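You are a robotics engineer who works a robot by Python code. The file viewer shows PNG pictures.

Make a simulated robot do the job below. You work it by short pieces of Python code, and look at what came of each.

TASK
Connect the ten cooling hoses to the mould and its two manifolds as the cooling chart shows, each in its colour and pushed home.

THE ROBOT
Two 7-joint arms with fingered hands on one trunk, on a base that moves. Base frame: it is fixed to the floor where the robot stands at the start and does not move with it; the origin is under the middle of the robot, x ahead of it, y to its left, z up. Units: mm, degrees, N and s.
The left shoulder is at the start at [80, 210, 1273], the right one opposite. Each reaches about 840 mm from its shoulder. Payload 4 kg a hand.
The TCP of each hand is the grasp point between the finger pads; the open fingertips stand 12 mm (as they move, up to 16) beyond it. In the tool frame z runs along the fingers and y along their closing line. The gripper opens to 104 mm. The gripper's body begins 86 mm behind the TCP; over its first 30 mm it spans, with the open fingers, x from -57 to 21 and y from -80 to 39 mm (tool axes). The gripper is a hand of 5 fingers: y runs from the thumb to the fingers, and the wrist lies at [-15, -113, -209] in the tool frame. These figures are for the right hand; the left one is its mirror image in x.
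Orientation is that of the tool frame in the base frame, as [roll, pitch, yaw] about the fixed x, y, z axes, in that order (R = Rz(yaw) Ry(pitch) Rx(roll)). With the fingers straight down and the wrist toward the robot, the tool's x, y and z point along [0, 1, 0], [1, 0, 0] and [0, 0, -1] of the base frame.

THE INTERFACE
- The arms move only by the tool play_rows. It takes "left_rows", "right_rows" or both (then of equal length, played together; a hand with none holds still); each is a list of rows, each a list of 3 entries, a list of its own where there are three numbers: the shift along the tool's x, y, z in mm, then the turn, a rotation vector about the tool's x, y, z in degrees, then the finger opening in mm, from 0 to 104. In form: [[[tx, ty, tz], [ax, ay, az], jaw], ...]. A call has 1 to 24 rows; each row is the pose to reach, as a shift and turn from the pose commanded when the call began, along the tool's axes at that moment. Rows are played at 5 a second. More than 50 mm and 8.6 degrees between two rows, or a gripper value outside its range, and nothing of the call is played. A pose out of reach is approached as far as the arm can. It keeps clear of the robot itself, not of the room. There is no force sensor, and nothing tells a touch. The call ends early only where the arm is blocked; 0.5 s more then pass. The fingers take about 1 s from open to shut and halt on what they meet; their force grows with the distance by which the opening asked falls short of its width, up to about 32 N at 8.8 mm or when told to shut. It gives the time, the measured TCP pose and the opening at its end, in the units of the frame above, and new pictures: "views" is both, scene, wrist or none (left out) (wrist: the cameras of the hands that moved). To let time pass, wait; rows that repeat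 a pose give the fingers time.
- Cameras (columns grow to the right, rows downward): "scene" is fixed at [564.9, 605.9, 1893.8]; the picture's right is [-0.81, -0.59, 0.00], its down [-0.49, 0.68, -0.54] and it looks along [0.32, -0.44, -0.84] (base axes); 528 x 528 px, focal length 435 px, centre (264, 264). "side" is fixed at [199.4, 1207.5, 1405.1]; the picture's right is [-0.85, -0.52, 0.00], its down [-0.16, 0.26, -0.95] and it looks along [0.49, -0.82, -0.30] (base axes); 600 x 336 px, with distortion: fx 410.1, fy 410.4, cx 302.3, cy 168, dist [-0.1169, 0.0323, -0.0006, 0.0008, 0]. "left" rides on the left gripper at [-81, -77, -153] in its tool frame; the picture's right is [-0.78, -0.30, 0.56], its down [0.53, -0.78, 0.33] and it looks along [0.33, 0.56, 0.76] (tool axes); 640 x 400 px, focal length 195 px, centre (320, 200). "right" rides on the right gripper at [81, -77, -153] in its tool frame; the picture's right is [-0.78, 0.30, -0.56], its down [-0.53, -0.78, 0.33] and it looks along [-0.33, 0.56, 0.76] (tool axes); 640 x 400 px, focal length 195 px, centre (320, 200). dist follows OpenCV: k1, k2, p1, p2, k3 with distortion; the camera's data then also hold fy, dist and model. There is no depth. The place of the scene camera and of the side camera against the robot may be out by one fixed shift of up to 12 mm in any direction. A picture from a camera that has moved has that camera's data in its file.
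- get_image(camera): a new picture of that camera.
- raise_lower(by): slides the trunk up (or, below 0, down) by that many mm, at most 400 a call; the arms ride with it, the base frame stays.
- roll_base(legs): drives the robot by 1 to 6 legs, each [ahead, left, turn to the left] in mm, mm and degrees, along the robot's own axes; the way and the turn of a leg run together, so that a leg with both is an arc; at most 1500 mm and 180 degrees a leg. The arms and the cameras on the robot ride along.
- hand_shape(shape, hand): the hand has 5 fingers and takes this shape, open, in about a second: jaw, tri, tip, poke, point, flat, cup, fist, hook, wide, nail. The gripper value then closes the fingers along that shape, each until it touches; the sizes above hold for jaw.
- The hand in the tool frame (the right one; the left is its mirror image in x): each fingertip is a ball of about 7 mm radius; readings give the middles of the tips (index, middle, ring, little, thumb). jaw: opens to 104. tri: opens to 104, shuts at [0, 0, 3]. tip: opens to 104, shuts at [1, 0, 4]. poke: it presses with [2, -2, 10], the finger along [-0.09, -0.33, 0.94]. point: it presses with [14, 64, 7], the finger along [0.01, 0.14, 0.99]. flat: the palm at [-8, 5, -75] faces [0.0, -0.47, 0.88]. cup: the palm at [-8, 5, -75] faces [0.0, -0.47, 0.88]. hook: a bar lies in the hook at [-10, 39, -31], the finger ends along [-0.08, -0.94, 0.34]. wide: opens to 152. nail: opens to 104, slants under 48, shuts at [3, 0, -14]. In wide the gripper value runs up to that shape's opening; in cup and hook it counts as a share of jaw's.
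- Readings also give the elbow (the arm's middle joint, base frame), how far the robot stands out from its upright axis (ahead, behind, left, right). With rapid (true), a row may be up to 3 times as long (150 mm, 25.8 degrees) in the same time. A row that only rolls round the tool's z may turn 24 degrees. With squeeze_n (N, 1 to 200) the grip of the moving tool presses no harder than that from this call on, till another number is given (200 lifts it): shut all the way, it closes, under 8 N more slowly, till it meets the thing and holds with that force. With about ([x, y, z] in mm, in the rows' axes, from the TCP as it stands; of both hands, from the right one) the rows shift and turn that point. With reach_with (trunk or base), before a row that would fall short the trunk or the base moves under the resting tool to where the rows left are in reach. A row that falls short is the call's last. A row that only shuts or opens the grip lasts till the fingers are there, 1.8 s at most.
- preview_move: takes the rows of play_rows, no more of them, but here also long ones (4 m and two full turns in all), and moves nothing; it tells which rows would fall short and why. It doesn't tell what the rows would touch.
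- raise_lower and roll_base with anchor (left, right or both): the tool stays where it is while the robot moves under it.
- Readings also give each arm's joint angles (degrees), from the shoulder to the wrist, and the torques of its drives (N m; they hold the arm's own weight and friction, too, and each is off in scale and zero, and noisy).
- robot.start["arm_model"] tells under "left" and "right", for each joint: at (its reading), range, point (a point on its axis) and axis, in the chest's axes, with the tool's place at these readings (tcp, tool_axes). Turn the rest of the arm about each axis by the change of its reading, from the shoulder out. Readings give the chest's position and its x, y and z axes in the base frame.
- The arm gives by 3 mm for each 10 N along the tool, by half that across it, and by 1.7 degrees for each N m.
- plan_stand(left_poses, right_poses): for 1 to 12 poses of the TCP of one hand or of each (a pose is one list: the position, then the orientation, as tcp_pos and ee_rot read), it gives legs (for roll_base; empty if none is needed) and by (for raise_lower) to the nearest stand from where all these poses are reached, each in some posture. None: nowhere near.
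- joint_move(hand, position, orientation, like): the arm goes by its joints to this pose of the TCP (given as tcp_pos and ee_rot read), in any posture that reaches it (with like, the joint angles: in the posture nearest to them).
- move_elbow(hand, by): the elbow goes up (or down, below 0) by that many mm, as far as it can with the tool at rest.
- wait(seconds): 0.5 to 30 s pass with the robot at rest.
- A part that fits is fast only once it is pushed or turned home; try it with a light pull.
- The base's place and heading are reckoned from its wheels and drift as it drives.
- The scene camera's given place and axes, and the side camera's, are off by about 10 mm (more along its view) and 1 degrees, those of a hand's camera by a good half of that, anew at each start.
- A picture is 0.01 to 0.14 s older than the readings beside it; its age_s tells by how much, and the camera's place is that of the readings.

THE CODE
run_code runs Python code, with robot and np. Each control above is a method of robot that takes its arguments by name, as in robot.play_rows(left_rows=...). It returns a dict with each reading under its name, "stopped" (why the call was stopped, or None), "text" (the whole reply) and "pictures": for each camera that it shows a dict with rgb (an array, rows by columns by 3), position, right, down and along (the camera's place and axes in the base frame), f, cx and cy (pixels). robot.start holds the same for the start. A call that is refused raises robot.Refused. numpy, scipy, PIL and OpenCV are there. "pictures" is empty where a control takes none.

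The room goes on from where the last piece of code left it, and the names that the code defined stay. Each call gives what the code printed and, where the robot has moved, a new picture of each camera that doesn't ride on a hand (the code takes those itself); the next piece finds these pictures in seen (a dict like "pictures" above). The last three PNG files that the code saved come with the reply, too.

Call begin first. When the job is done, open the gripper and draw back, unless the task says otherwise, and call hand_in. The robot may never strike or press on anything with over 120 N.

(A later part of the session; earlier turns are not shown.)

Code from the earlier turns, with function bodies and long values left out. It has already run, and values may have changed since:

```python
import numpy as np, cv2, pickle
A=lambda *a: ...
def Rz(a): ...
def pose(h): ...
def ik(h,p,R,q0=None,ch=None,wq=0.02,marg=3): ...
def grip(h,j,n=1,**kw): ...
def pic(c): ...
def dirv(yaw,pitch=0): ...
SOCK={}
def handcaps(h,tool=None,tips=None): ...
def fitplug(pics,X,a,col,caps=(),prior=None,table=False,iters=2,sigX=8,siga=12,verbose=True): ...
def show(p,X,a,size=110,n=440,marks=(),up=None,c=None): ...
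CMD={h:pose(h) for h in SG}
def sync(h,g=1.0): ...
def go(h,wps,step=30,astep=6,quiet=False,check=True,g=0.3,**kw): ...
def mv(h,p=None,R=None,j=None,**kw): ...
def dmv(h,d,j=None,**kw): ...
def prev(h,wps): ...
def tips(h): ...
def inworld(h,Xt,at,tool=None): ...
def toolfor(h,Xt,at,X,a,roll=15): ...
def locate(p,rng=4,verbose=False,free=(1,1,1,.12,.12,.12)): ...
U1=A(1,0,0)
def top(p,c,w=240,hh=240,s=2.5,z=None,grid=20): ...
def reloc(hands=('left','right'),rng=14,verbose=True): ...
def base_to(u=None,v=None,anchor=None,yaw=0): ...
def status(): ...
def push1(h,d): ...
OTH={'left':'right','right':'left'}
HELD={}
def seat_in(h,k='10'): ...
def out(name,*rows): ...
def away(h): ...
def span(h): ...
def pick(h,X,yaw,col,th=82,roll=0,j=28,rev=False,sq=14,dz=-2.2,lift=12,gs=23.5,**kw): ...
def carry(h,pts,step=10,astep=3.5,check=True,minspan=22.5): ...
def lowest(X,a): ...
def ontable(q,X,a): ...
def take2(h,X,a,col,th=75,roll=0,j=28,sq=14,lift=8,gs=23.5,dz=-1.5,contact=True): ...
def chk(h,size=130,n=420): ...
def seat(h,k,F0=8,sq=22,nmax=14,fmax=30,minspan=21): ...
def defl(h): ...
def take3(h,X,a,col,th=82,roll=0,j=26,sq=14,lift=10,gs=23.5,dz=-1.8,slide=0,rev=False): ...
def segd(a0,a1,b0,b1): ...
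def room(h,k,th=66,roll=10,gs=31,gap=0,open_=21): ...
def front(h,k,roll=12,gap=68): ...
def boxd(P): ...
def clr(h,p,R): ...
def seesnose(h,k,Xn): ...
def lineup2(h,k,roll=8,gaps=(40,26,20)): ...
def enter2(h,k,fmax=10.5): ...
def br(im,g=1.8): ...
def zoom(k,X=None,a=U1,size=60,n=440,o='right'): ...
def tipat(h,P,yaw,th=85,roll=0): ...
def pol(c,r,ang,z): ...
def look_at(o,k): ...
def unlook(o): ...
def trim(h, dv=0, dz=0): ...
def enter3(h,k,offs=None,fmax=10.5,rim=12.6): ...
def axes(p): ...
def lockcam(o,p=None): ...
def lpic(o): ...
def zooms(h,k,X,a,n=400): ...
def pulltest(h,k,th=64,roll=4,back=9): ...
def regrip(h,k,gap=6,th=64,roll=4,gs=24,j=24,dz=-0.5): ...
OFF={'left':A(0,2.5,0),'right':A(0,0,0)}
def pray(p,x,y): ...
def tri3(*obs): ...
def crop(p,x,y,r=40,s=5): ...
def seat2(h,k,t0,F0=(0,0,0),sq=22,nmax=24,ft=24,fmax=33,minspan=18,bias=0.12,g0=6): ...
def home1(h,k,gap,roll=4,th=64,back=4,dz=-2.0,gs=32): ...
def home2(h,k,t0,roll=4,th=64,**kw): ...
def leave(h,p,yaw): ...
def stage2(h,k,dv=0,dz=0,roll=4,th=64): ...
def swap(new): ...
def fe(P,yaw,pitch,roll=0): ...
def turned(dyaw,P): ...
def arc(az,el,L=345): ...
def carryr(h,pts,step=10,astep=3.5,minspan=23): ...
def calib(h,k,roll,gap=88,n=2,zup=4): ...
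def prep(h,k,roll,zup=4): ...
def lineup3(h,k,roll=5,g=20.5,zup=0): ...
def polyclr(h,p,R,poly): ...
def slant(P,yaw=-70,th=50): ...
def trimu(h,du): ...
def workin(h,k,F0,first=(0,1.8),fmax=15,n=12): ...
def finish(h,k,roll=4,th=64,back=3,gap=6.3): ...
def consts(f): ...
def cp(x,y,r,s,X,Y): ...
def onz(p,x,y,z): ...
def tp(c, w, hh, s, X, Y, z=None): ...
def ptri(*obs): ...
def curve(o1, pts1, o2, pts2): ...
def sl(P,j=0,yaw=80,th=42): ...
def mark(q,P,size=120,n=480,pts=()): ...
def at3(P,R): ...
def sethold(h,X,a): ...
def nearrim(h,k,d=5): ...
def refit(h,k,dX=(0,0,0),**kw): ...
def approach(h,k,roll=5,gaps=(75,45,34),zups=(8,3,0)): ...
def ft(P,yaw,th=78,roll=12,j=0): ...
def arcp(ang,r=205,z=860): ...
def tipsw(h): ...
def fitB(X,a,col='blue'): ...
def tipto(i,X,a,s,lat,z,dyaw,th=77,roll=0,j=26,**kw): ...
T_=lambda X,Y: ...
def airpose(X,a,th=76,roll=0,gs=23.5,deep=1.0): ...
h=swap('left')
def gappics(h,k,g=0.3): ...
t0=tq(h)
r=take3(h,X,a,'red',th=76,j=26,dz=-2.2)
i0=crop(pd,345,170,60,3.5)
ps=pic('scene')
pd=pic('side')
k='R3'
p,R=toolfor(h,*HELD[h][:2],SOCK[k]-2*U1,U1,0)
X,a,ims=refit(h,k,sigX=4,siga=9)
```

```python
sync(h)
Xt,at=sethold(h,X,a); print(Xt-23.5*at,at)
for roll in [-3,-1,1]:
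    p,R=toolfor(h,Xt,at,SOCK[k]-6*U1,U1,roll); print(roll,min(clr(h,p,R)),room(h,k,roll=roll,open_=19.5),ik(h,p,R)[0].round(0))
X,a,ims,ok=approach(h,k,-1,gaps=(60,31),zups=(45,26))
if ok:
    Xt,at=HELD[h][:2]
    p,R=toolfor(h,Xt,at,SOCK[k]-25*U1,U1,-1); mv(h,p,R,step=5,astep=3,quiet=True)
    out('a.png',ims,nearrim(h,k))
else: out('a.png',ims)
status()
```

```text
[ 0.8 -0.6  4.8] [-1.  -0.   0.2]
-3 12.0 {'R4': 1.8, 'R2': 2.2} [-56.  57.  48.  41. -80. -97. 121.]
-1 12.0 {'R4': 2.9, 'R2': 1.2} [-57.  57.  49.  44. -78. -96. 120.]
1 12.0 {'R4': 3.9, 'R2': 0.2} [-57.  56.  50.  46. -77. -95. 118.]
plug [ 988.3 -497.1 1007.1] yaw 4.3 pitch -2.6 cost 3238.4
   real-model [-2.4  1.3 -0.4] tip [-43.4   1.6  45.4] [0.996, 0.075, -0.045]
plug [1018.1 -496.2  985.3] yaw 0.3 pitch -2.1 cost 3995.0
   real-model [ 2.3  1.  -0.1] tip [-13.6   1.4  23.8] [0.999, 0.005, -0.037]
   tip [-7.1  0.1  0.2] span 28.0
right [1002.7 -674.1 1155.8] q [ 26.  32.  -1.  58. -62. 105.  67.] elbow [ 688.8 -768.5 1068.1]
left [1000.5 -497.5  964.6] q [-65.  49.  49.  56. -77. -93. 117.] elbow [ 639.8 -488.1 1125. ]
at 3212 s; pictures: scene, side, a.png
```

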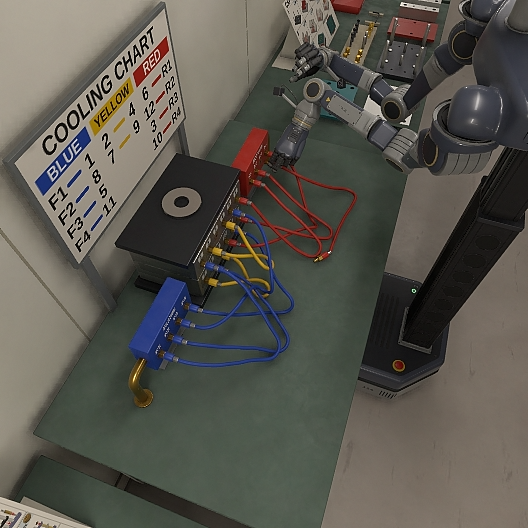

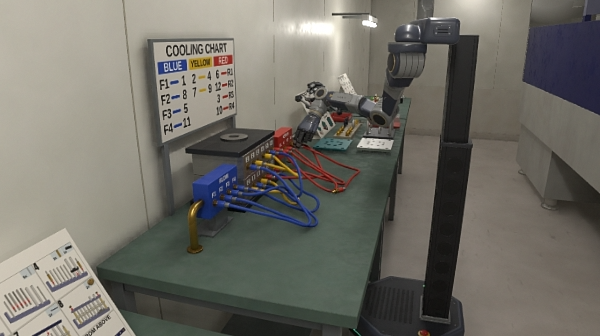

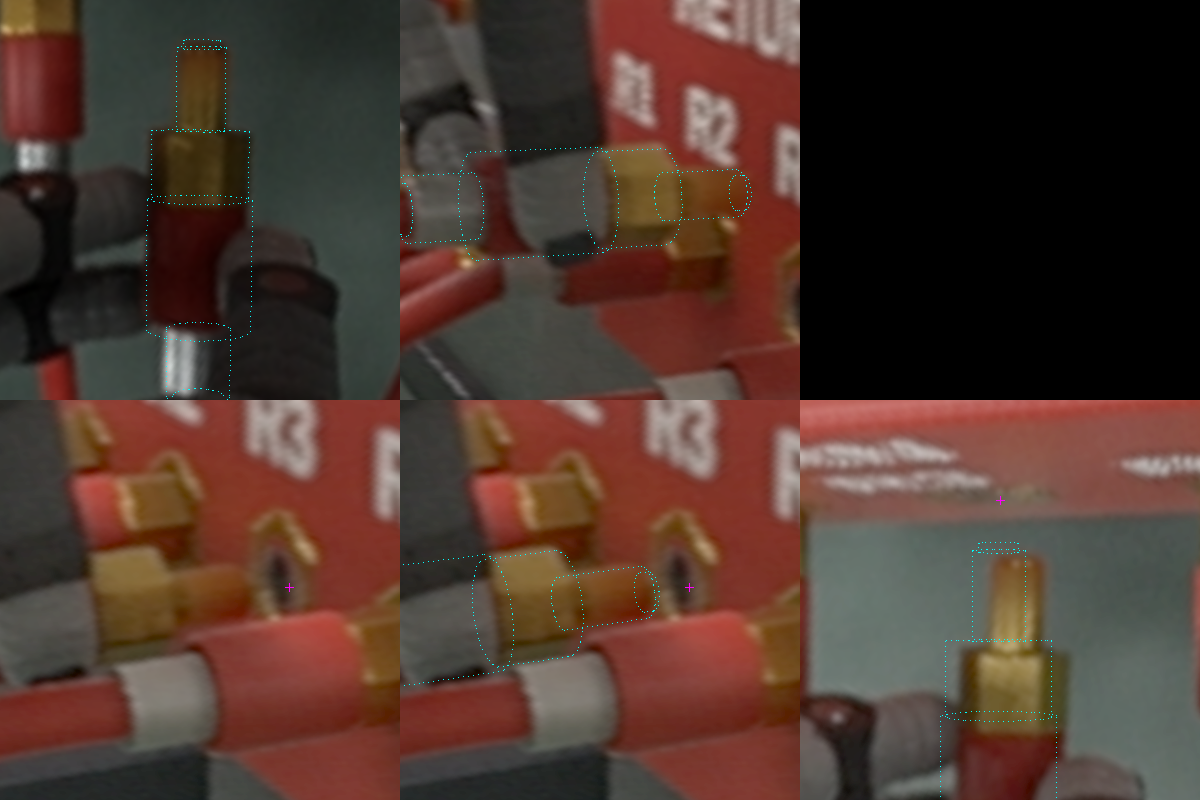

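```python
q=pic(h); ql_=locate(pic(h),verbose=True); lockcam(OTH[h])
Xm,am=inworld(h,*HELD[h][:2])
print(pray(ql_,320,200)[0]-pray(q,320,200)[0], tips(h), pose(h)[0]-CMD[h][0])
out('a.png',[show(q,Xm,am,size=130,n=450),show(q,SOCK['R2']-0.3*U1,U1,size=130,n=450,c=SOCK[k]-25*U1),br(show(lpic('right'),Xm,am,size=80,n=450,up=(0,0,1),marks=[SOCK[k]]),1.3)])
```

```text
locate left no labels
   lock right [ 1.  -0.2  1.2] [-0.  -0.1 -0. ]
[0. 0. 0.] [[-8.9, 12.0, 4.5], [9.0, 12.8, 2.8], [0.0, -15.6, 2.9]] [-0.   1.  -0.6]
at 3212 s; pictures: a.png
```

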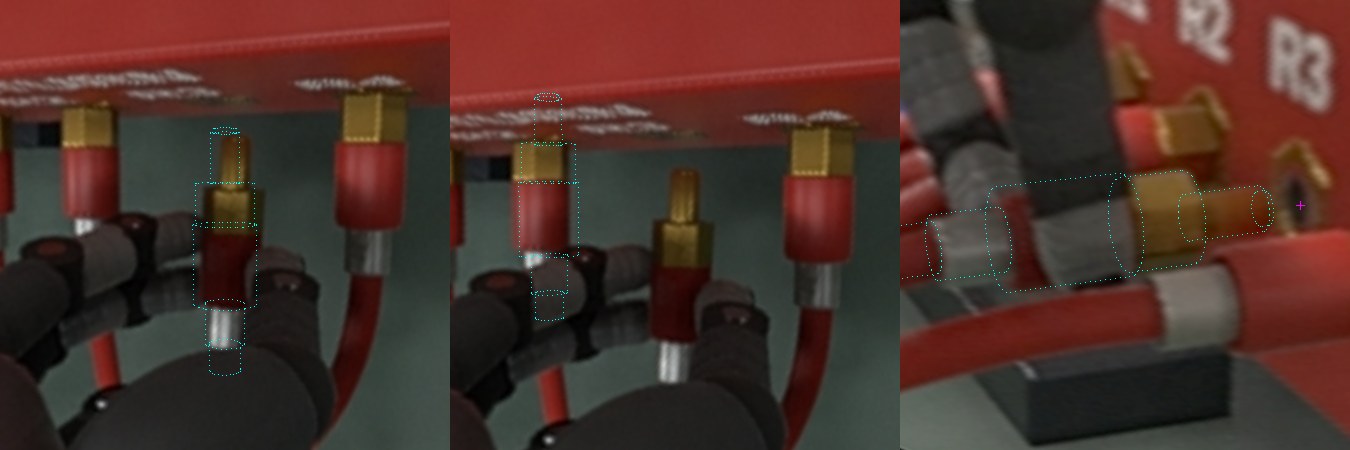

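```python
Xr=Xm+A(-1.2,-2.3,-0.3); ar=Rz(-3.5)@am
Xt,at=sethold(h,Xr,ar)
p,R=toolfor(h,Xt,at,SOCK[k]-24*U1,U1,-2); mv(h,p,R,step=4,astep=2,quiet=True)
out('a.png',nearrim(h,k))
```

```text
tip [-3.4 -0.4 -1. ] span 28.0
at 3214 s; pictures: scene, side, a.png
```

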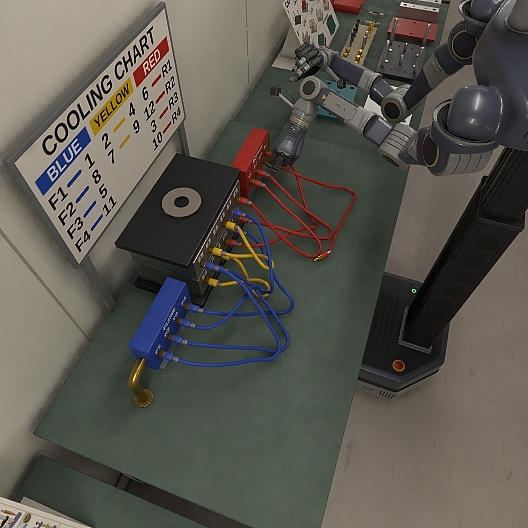

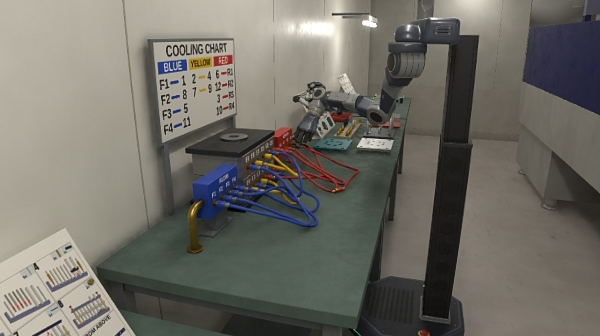

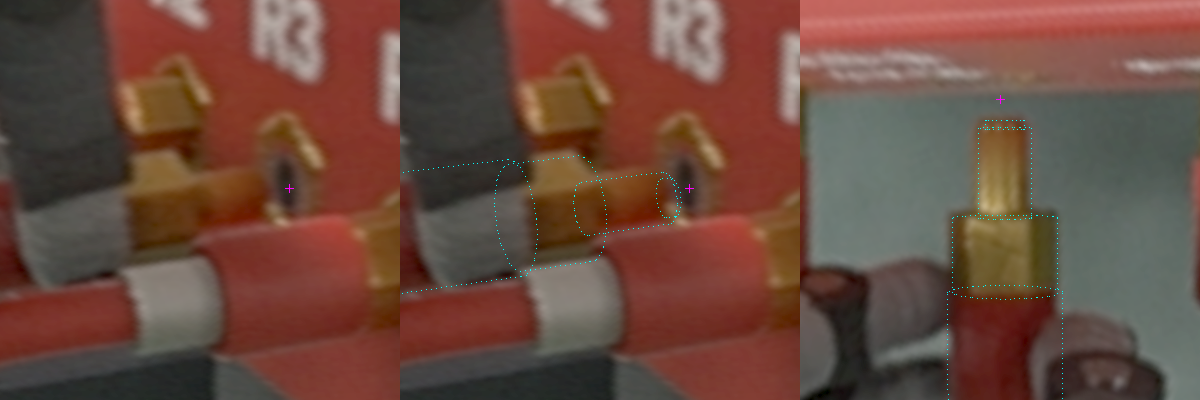

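```python
trim(h,0,-0.8)
g=enter3(h,k); print(g)
assert g is not None and g<8.5
t0,ims=home1(h,k,6,roll=0,th=64)
assert 22.5<span(h)<29.5
r=seat2(h,k,t0); print(r[:2])
out('a.png',ims,gappics(h,k))
```

```text
try [0. 0.] 16.6(-0.3,0.1)F-1 14.5(0.5,-0.9)F-0 15.1(-1.0,-0.3)F-0 13.5(-0.0,1.0)F3 13.1(0.3,0.9)F4
   try [0.  1.7] 17.9(0.9,0.7)F1 15.6(-1.5,0.4)F1 14.2(-0.4,1.4)F2 13.2(-0.3,1.7)F4
   try [-1.6  0.4] 15.5(-1.1,0.1)F2 13.7(-1.4,-0.5)F2 12.6(-1.8,0.1)F5
   enter 12:F[7, 0, -1] s27 14:F[11, -1, -1] s27
13.770797568999342
Traceback (most recent call last):
  File "code369", line 3, in <module>
    assert g is not None and g<8.5
           ^^^^^^^^^^^^^^^^^^^^^^^
AssertionError
at 3226 s; pictures: scene, side
```

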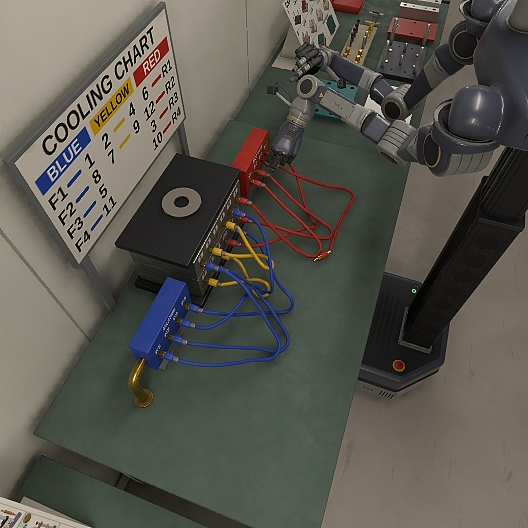

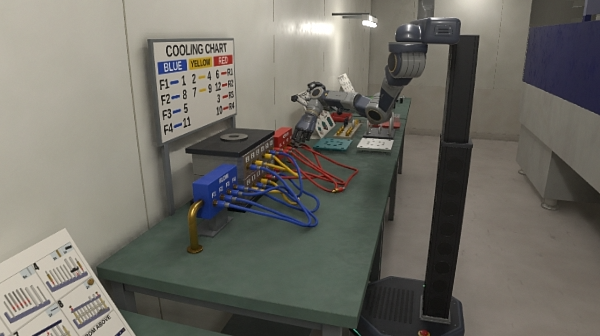

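```python
push1(h,A(-7,0,0)); lockcam(OTH[h])
Xm,am=inworld(h,*HELD[h][:2]); print(Xm+15.5*am-SOCK[k])
q=pic(h)
out('a.png',list(zooms(h,k,Xm,am)),[show(q,SOCK['R2']-0.3*U1,U1,size=130,n=600,c=SOCK[k]-15*U1,marks=[SOCK[k]]),show(q,SOCK['R4']-0.3*U1,U1,size=130,n=600,c=SOCK[k]-15*U1,marks=[SOCK[k]])])
```

```text
lock right [0.9 0.2 1.5] [-0.  -0.1 -0. ]
[ 0.3 -1.8  0.1]
at 3227 s; pictures: scene, side, a.png
```

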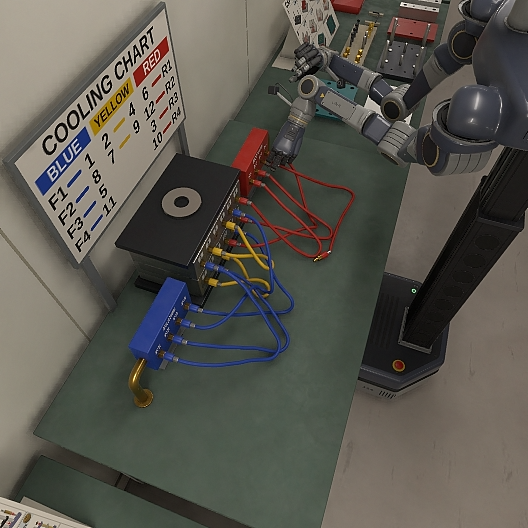

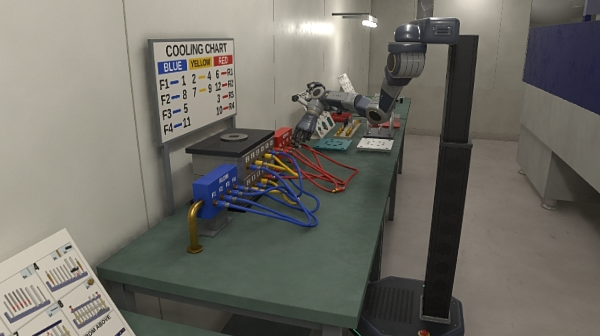

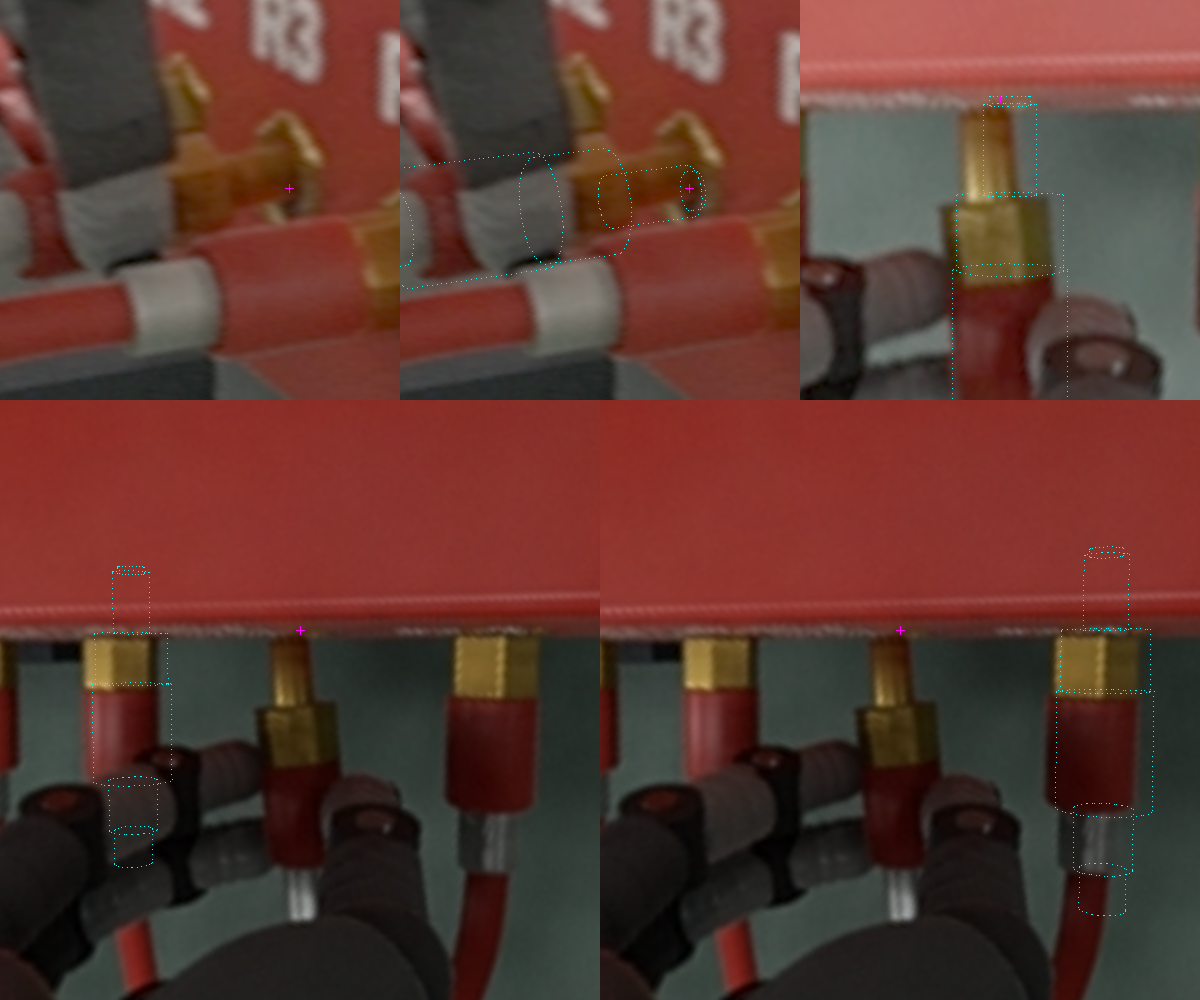

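```python
def refit2(h,k,dcam,X0,a0,**kw):
    q=dict(pic(h)); q['position']=q['position']+A(*dcam); ql=lpic(OTH[h])
    caps=handcaps(h)
    X,a=fitplug([q,ql],X0,a0,HELD[h][2],caps=caps,**kw)[:2]
    print('   tip',(X+15.5*a-SOCK[k]).round(1),a.round(3).tolist())
    return X,a,[show(q,X,a,size=70,n=400),br(show(ql,X,a,size=70,n=400,up=(0,0,1)),1.3),show(q,SOCK['R4']-0.3*U1,U1,size=130,n=400,c=SOCK[k]-15*U1)]
push1(h,A(-12,0,0)); sync(h); dmv(h,[-4,0,26],quiet=True)
Xm,am=inworld(h,*HELD[h][:2])
X,a,ims=refit2(h,k,(0.8,-2.4,0),Xm+A(0,0,2),dirv(1,5),sigX=3,siga=5)
out('a.png',ims); print(span(h))
```

```text
plug [1015.1 -502.   989.9] yaw 4.6 pitch 5.0 cost 4240.9
   tip [-16.7  -3.2  30.2] [0.993, 0.081, 0.086]
27.75
at 3229 s; pictures: scene, side, a.png
```

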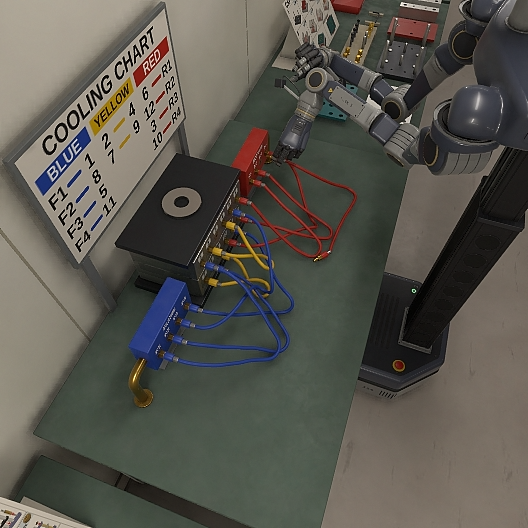

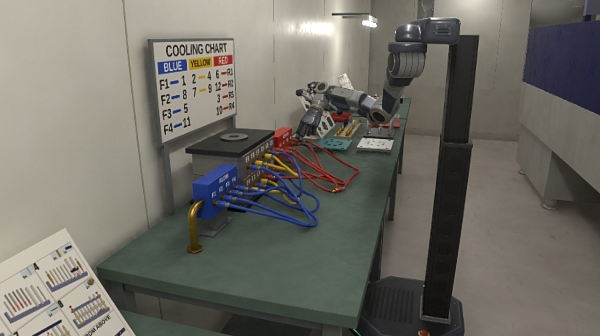

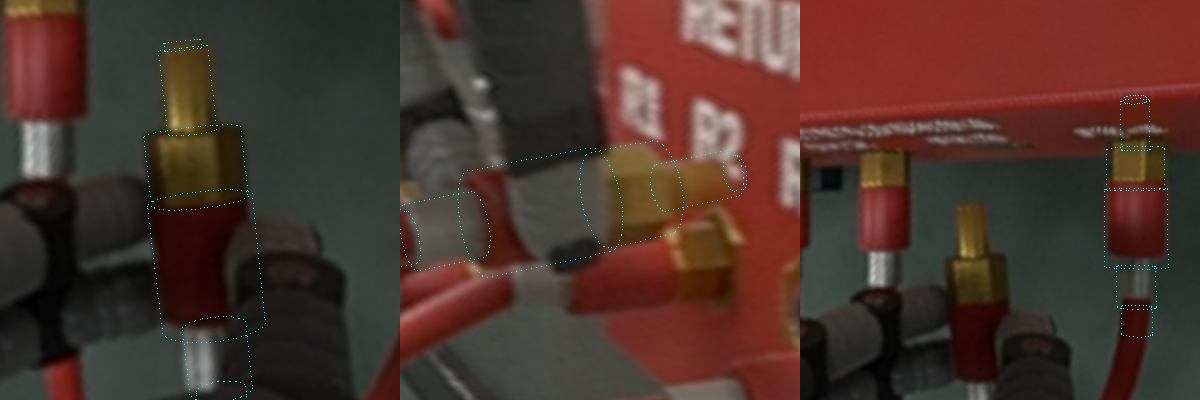

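```python
Xt,at=sethold(h,X+A(-1,0,0),dirv(3.2,4))
p,R=toolfor(h,Xt,at,SOCK[k]-28*U1+A(0,0,20),U1,-2); mv(h,p,R,step=5,astep=2,quiet=True)
p,R=toolfor(h,Xt,at,SOCK[k]-24*U1,U1,-2); mv(h,p,R,step=4,astep=2,quiet=True)
print(min(clr(h,*toolfor(h,Xt,at,SOCK[k]-5*U1,U1,-2))))
im=nearrim(h,k,4)
q=dict(pic(h)); q['position']=q['position']+A(-1,-2.4,0); Xm,am=inworld(h,Xt,at)
out('a.png',im[:2]+[show(q,Xm,am,size=130,n=400,c=SOCK[k]-15*U1,marks=[SOCK[k]])],[show(q,SOCK['R4']-0.3*U1,U1,size=130,n=600,c=SOCK[k]-15*U1,marks=[SOCK[k]])])
```

```text
8.0
   tip [-6.4  0.7  0.7] span 28.4
at 3232 s; pictures: scene, side, a.png
```

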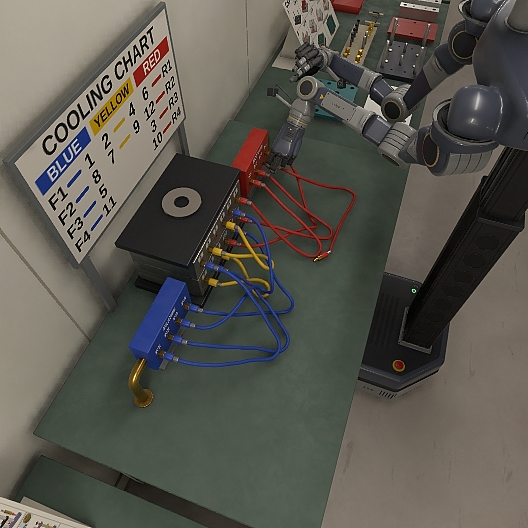

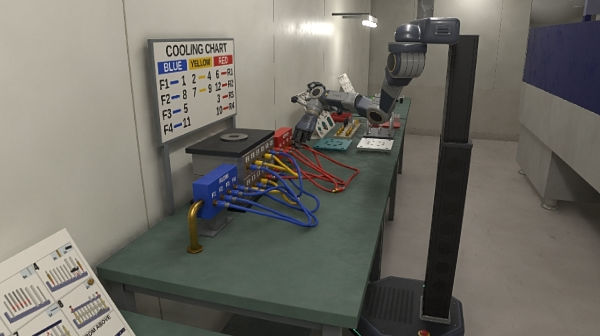

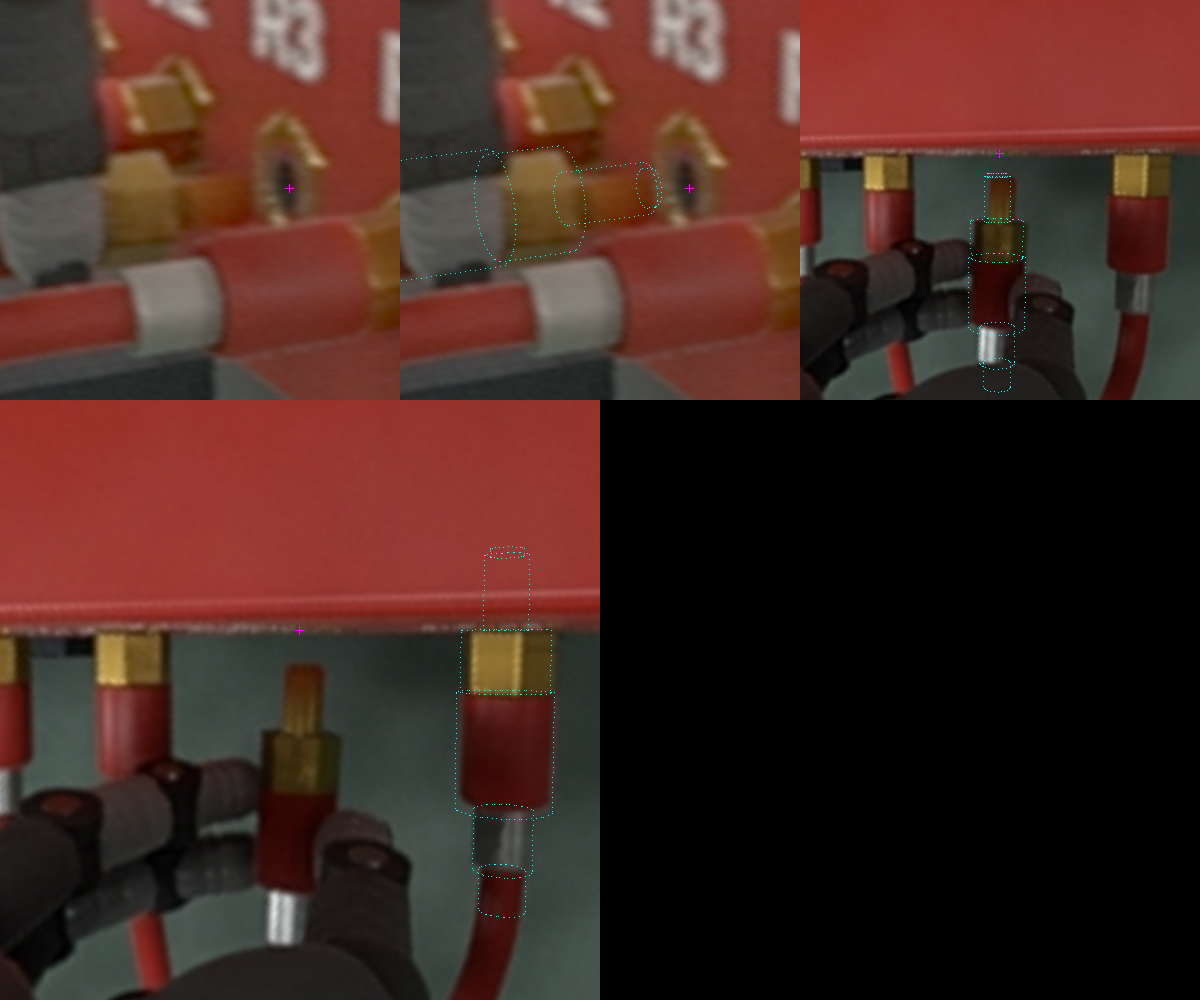

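```python
ar=dirv(-2,-3.5); tip=Xm+15.5*am+A(-0.8,0,-2.5)
Xt,at=sethold(h,tip-15.5*ar,ar)
p,R=toolfor(h,Xt,at,SOCK[k]-22*U1,U1,-2); mv(h,p,R,step=3,astep=2,quiet=True)
im=nearrim(h,k,3.5)
q=dict(pic(h)); q['position']=q['position']+A(-1,-2.4,0); Xm,am=inworld(h,Xt,at)
out('a.png',im[:2]+[show(q,SOCK['R4']-0.3*U1,U1,size=110,n=500,c=SOCK[k]-15*U1,marks=[SOCK[k]])])
```

```text
tip [-3.1 -1.8  1.4] span 28.35
at 3234 s; pictures: scene, side, a.png
```

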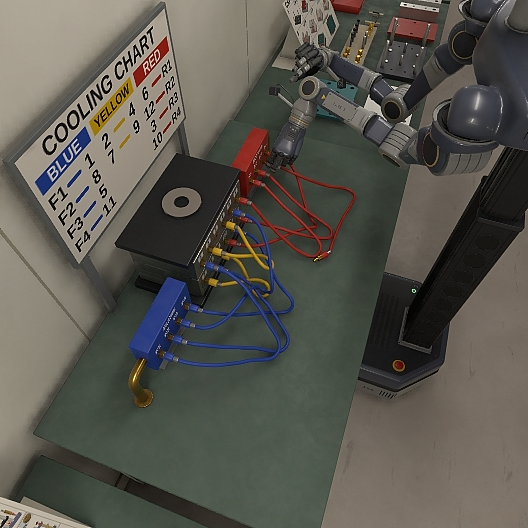

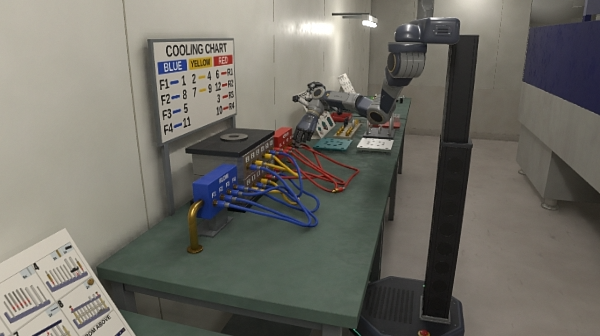

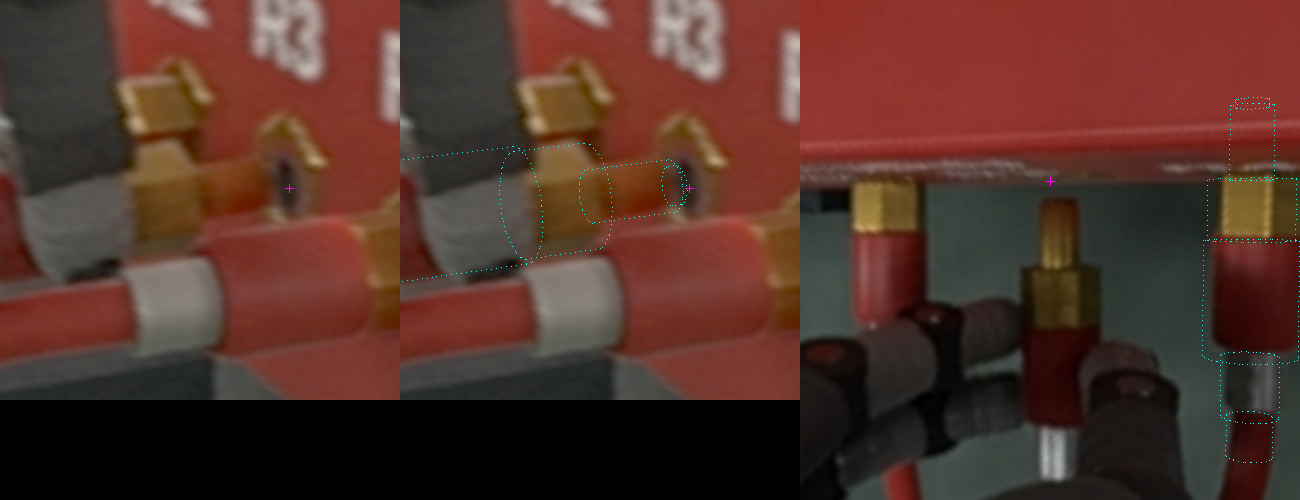

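```python
trim(h,0.7,-0.8); trimu(h,-1.5)
g=enter3(h,k); print(g)
assert g is not None and g<8.5
t0,ims=home1(h,k,6,roll=0,th=64)
assert 22.5<span(h)<29.5
r=seat2(h,k,t0); print(r[:2])
out('a.png',ims,gappics(h,k))
```

```text
try [0. 0.] 18.4(0.5,1.0)F-1 16.2(-0.3,0.2)F1 15.4(-0.2,0.1)F2 14.1(-1.2,-0.2)F4
   try [0.  1.7] 16.1(1.5,1.9)F0 15.9(0.6,2.3)F2 16.2(0.6,2.6)F4
   try [-1.6  0.4] 19.2(-1.3,0.3)F2 14.6(-1.8,0.3)F1 16.7(-0.6,0.2)F4
   try [1.6 0.4] 16.4(3.1,0.4)F1 14.7(2.3,-0.3)F3 15.4(2.5,0.6)F5
   try [ 0.  -1.6] 16.9(-1.2,-0.5)F2 15.7(-0.1,-1.2)F1 13.5(-1.3,-2.0)F1 12.5(0.7,-1.5)F3 12.2(0.5,-2.7)F4
   enter 10:F[7, -1, 0] s27 10:F[9, -1, -1] s27 8:F[10, -1, -1] s27 8:F[12, -1, -1] s26
7.691072773839096
   regrip off [-2.2  2.2  0. ] err [-1.1 -0.4 -1.1]
   span 24.7 [[-8.9, 11.8, 2.5], [8.0, 9.6, 4.7], [-0.4, -14.0, 3.4]] [ 0.3 -0.5  0.5] [[-0.8, 10.8], [8.5, 10.8]]
   seat 11.5:F[3, -2, 0] s22 t0 | 11.2:F[2, -2, -1] s2 t0 cum [0.1 0. ]
(np.float64(11.2), array([ 1.6, -2.1, -0.9]))
at 3264 s; pictures: scene, side, a.png
```

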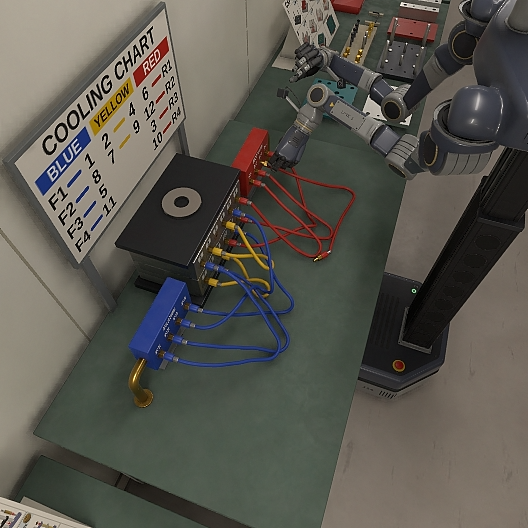

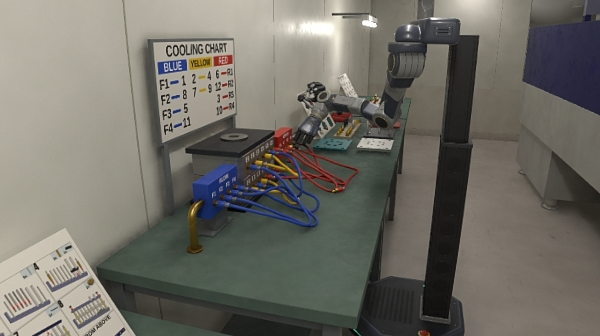

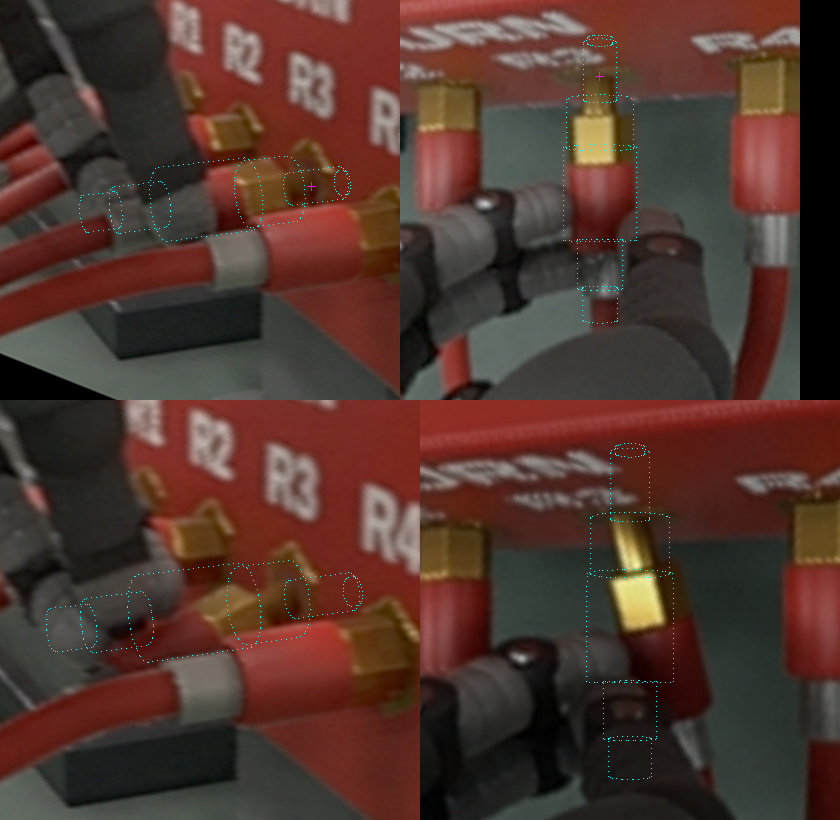

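```python
sync(h)
grip(h,12,n=2,squeeze_n=14); grip(h,23,n=3)
q=locate(pic(h),verbose=True); ql=lpic('right')
a0=dirv(12,22); X0=SOCK[k]+A(3,0,0)-15.5*a0
X,a=fitplug([q,ql],X0,a0,'red',caps=handcaps(h),sigX=3,siga=8)[:2]
print(X-SOCK[k],X+15.5*a-SOCK[k]); print((tipsw(h)-SOCK[k]).round(1))
out('a.png',[show(q,X,a,size=100,n=500),br(show(ql,X,a,size=100,n=500,up=(0,0,1)),1.4)])
```

```text
locate left 2 [-0.28, -0.0, -1.37, -0.01, 0.02, -0.06] rms 0.05
plug [ 997.  -515.9  952.5] yaw 68.9 pitch -19.2 cost 1632.8
[-50.1 -18.4  -8.5] [-44.9  -4.8 -13.6]
[[-27.9  20.8   2.9]
 [-43.8  19.6  -5.1]
 [-36.  -16.9  -0.7]]
at 3266 s; pictures: scene, side, a.png
```

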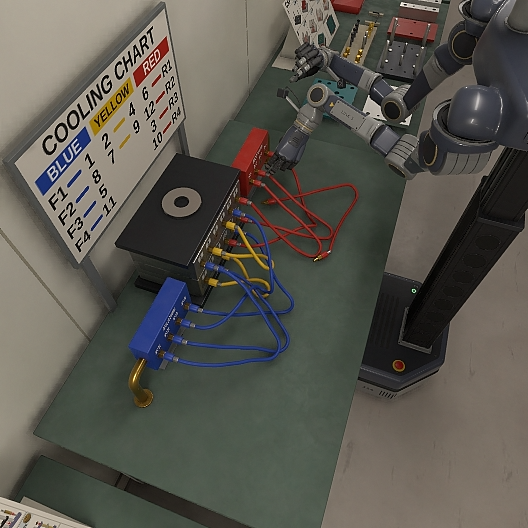

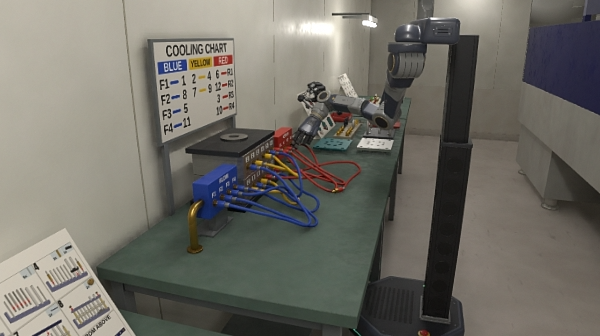

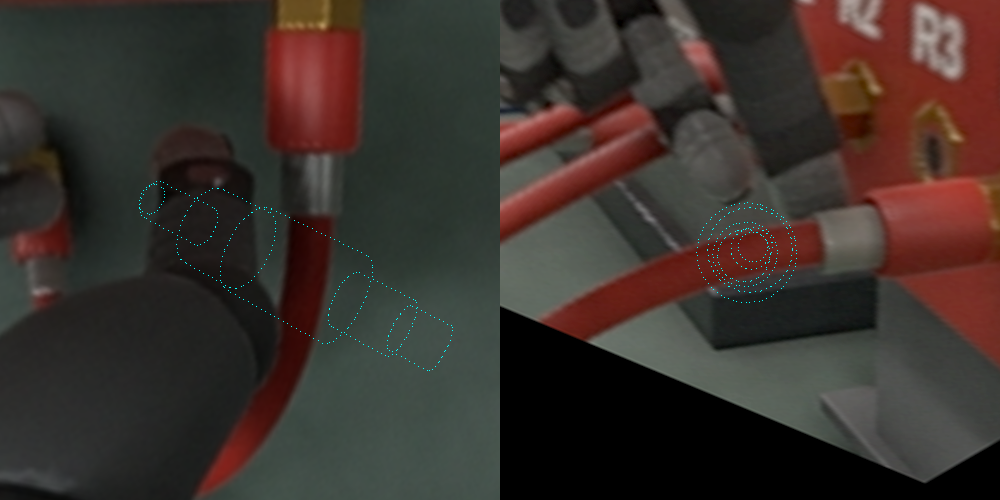

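```python
import inspect
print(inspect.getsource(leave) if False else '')
status()
leave('left',(900,-480,1080),0)
status()
pl=pic('left'); pr=pic('right')
out('a.png',[pl['rgb'],pr['rgb']])
```

```text
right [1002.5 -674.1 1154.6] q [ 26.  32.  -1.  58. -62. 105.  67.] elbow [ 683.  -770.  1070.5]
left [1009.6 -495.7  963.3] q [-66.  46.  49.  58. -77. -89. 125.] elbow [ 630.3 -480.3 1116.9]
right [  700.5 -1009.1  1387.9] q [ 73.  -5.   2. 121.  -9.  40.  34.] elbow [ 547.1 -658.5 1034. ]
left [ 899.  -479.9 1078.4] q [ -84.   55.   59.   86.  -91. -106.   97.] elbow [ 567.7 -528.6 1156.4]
at 3271 s; pictures: scene, side, a.png
```

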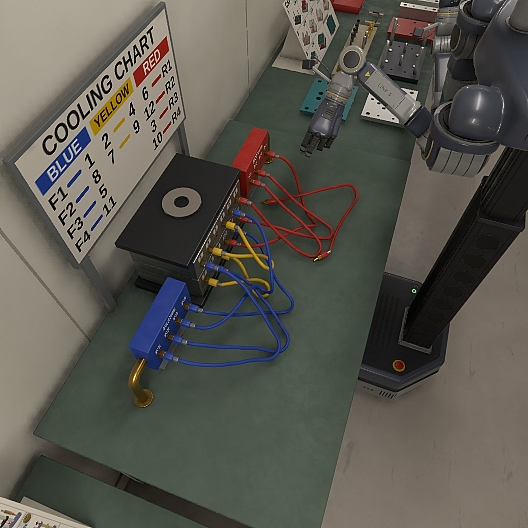

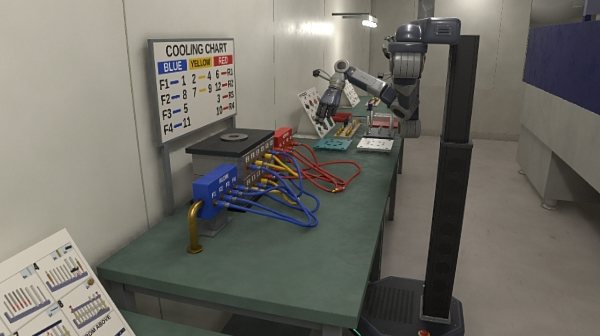

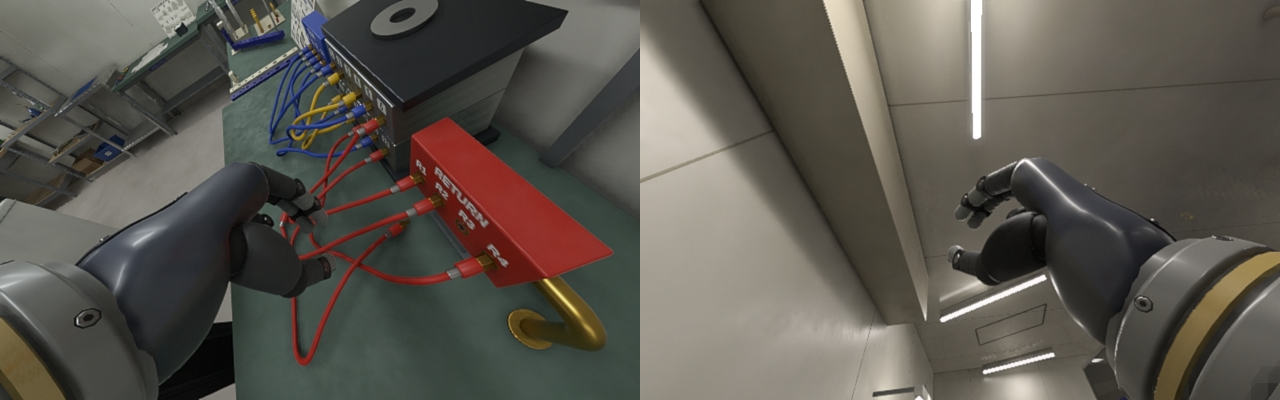

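```python
ps=pic('scene')
out('a.png',[crop(pl,370,260,110,4),crop(ps,290,210,75,6)])
```

```text
at 3271 s; pictures: a.png
```

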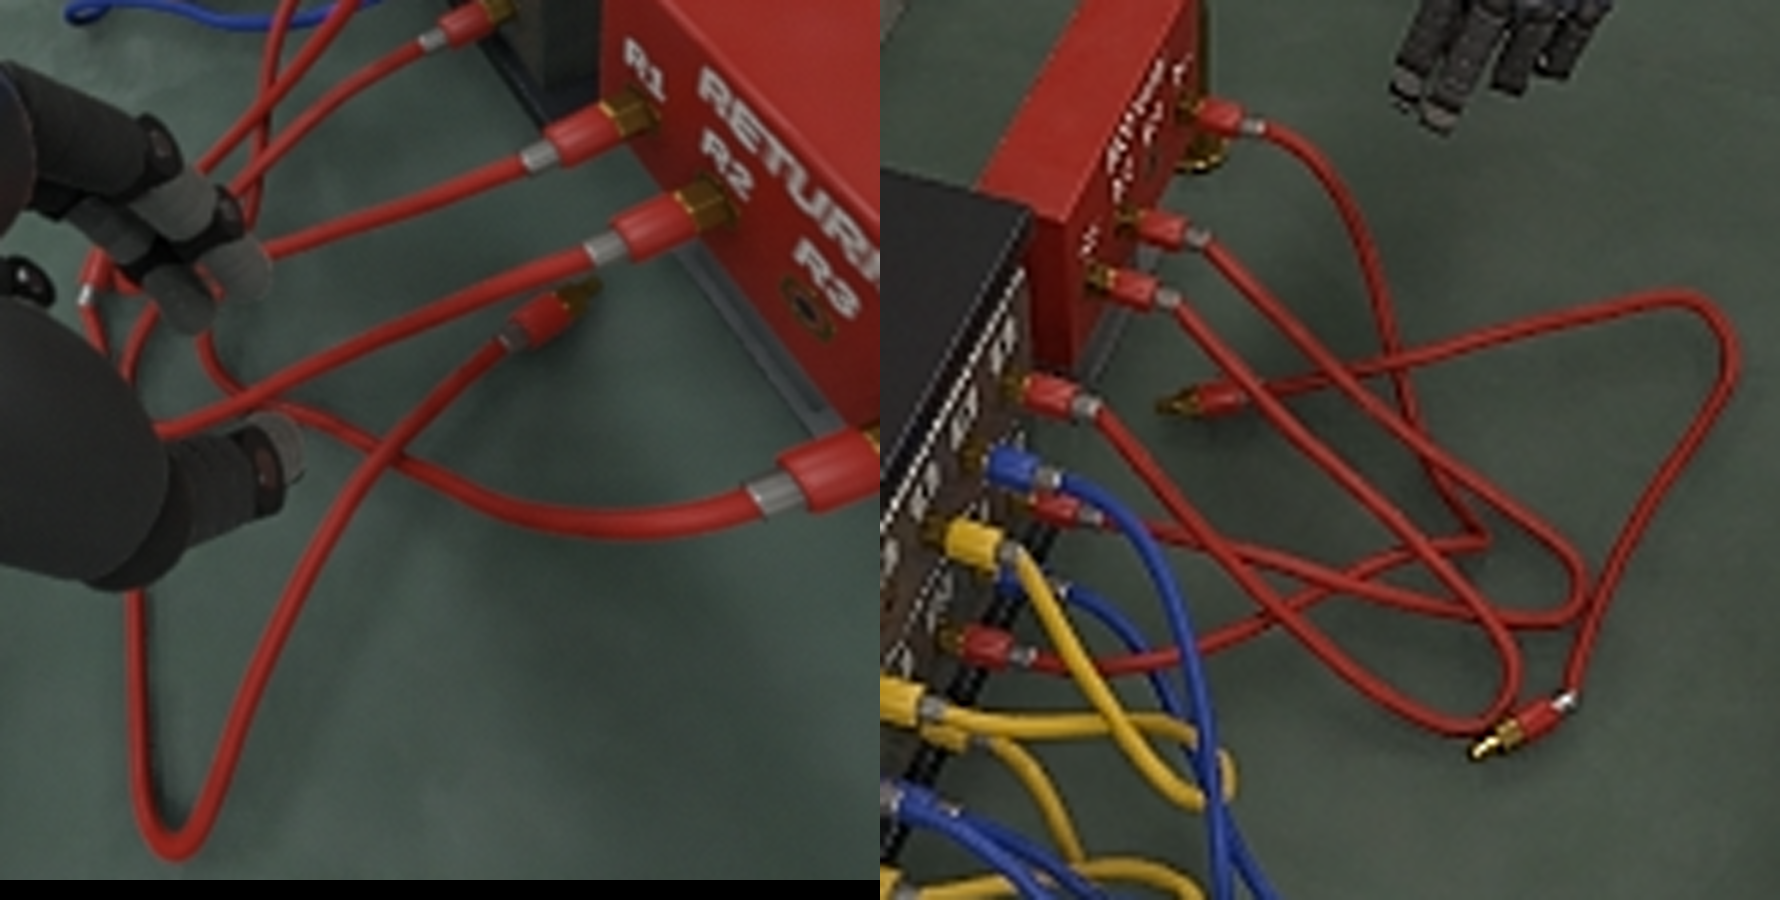

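```python
L=lambda X,Y:(pl,260+X/4-.4,150+Y/4-.4)
Sx=lambda X,Y:(ps,215+(X-880)/6-.4,135+Y/6-.4)
print('nose',tri3(L(598,283),Sx(1157,408)))
print('hexfront',tri3(L(582,294),Sx(1180,404)))
print('ferrule',tri3(L(512,338),Sx(1255,393)))
print('cross R4 (approx)',tri3(L(392,452),Sx(1395,362)))
print('hairpin',tri3(L(178,852),Sx(1705,305)))
print('free ferrule',tri3(L(87,293),Sx(1566,700)))
def cur2(o1,o2):
    r1=[pray(*o) for o in o1]; r2=[pray(*o) for o in o2]
    return curve(r1[0][0],[c+300*d for c,d in r1],r2[0][0],[c+1000*d for c,d in r2])
print(cur2([L(500,348),L(450,392),L(392,452),L(345,520),L(300,590),L(255,690),L(220,790)],[Sx(1230,397),Sx(1320,378),Sx(1395,362),Sx(1480,342),Sx(1560,320),Sx(1640,302),Sx(1690,297)]).round(0))
print('R4',cur2([L(740,505),L(620,527),L(520,512),L(450,485),L(392,452),L(330,425),L(240,398)],[Sx(1255,127),Sx(1300,148),Sx(1345,205),Sx(1375,280),Sx(1395,362),Sx(1415,430),Sx(1480,535)]).round(0))
```

```text
nose (array([1021.2, -426.6,  858. ]), [1.5, 1.5])
hexfront (array([1010.4, -429.8,  862.3]), [2.5, 2.5])
ferrule (array([ 971.5, -438.9,  875.1]), [2.3, 2.3])
cross R4 (approx) (array([ 903.4, -467.5,  893.2]), [1.2, 1.2])
hairpin (array([ 761.6, -571.1,  882.2]), [1.1, 1.1])
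free ferrule (array([ 767.4, -306.2,  865.6]), [3.5, 3.5])
[[ 967. -441.  876.]
 [ 938. -452.  885.]
 [ 904. -467.  893.]
 [ 875. -485.  896.]
 [ 848. -504.  899.]
 [ 817. -530.  897.]
 [ 789. -557.  890.]]
R4 [[1000. -537.  963.]
 [ 967. -530.  952.]
 [ 942. -513.  937.]
 [ 923. -494.  921.]
 [ 906. -470.  903.]
 [ 881. -440.  876.]
 [ 839. -404.  862.]]
at 3271 s; pictures: none, as the robot has not moved
```

```python
print(h)
P0=A(862,-494,897)
w=[ft(P0+A(0,0,120),15,80,0,34),ft(P0+A(0,0,45),30,82,0,34)]
print(prev(h,w+[ft(P0+A(0,0,-6),30,82,0,34),ft(A(790,-560,950),28,82,0,34),ft(A(750,-640,900),20,82,0,34)])[:300])
go(h,w,step=20,quiet=True)
q=locate(pic(h)); print(tipsw(h).round(0))
HP=np.array([[967,-441,876],[938,-452,885],[904,-467,893],[875,-485,896],[848,-504,899],[817,-530,897],[789,-557,890]],float)
out('a.png',[mark(q,HP[3],200,700,pts=HP)],[q['rgb']])
```

```text
left
every row is in reach
left fingertips at the last pose, as now bent (base frame): [[853.0, -453.0, 899.0], [837.0, -462.0, 897.0], [829.0, -497.0, 954.0], [818.0, -504.0, 958.0], [865.0, -494.0, 899.0]]
[[ 859. -468.  943.]
 [ 844. -477.  940.]
 [ 876. -514.  942.]]
at 3274 s; pictures: scene, side, a.png
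```

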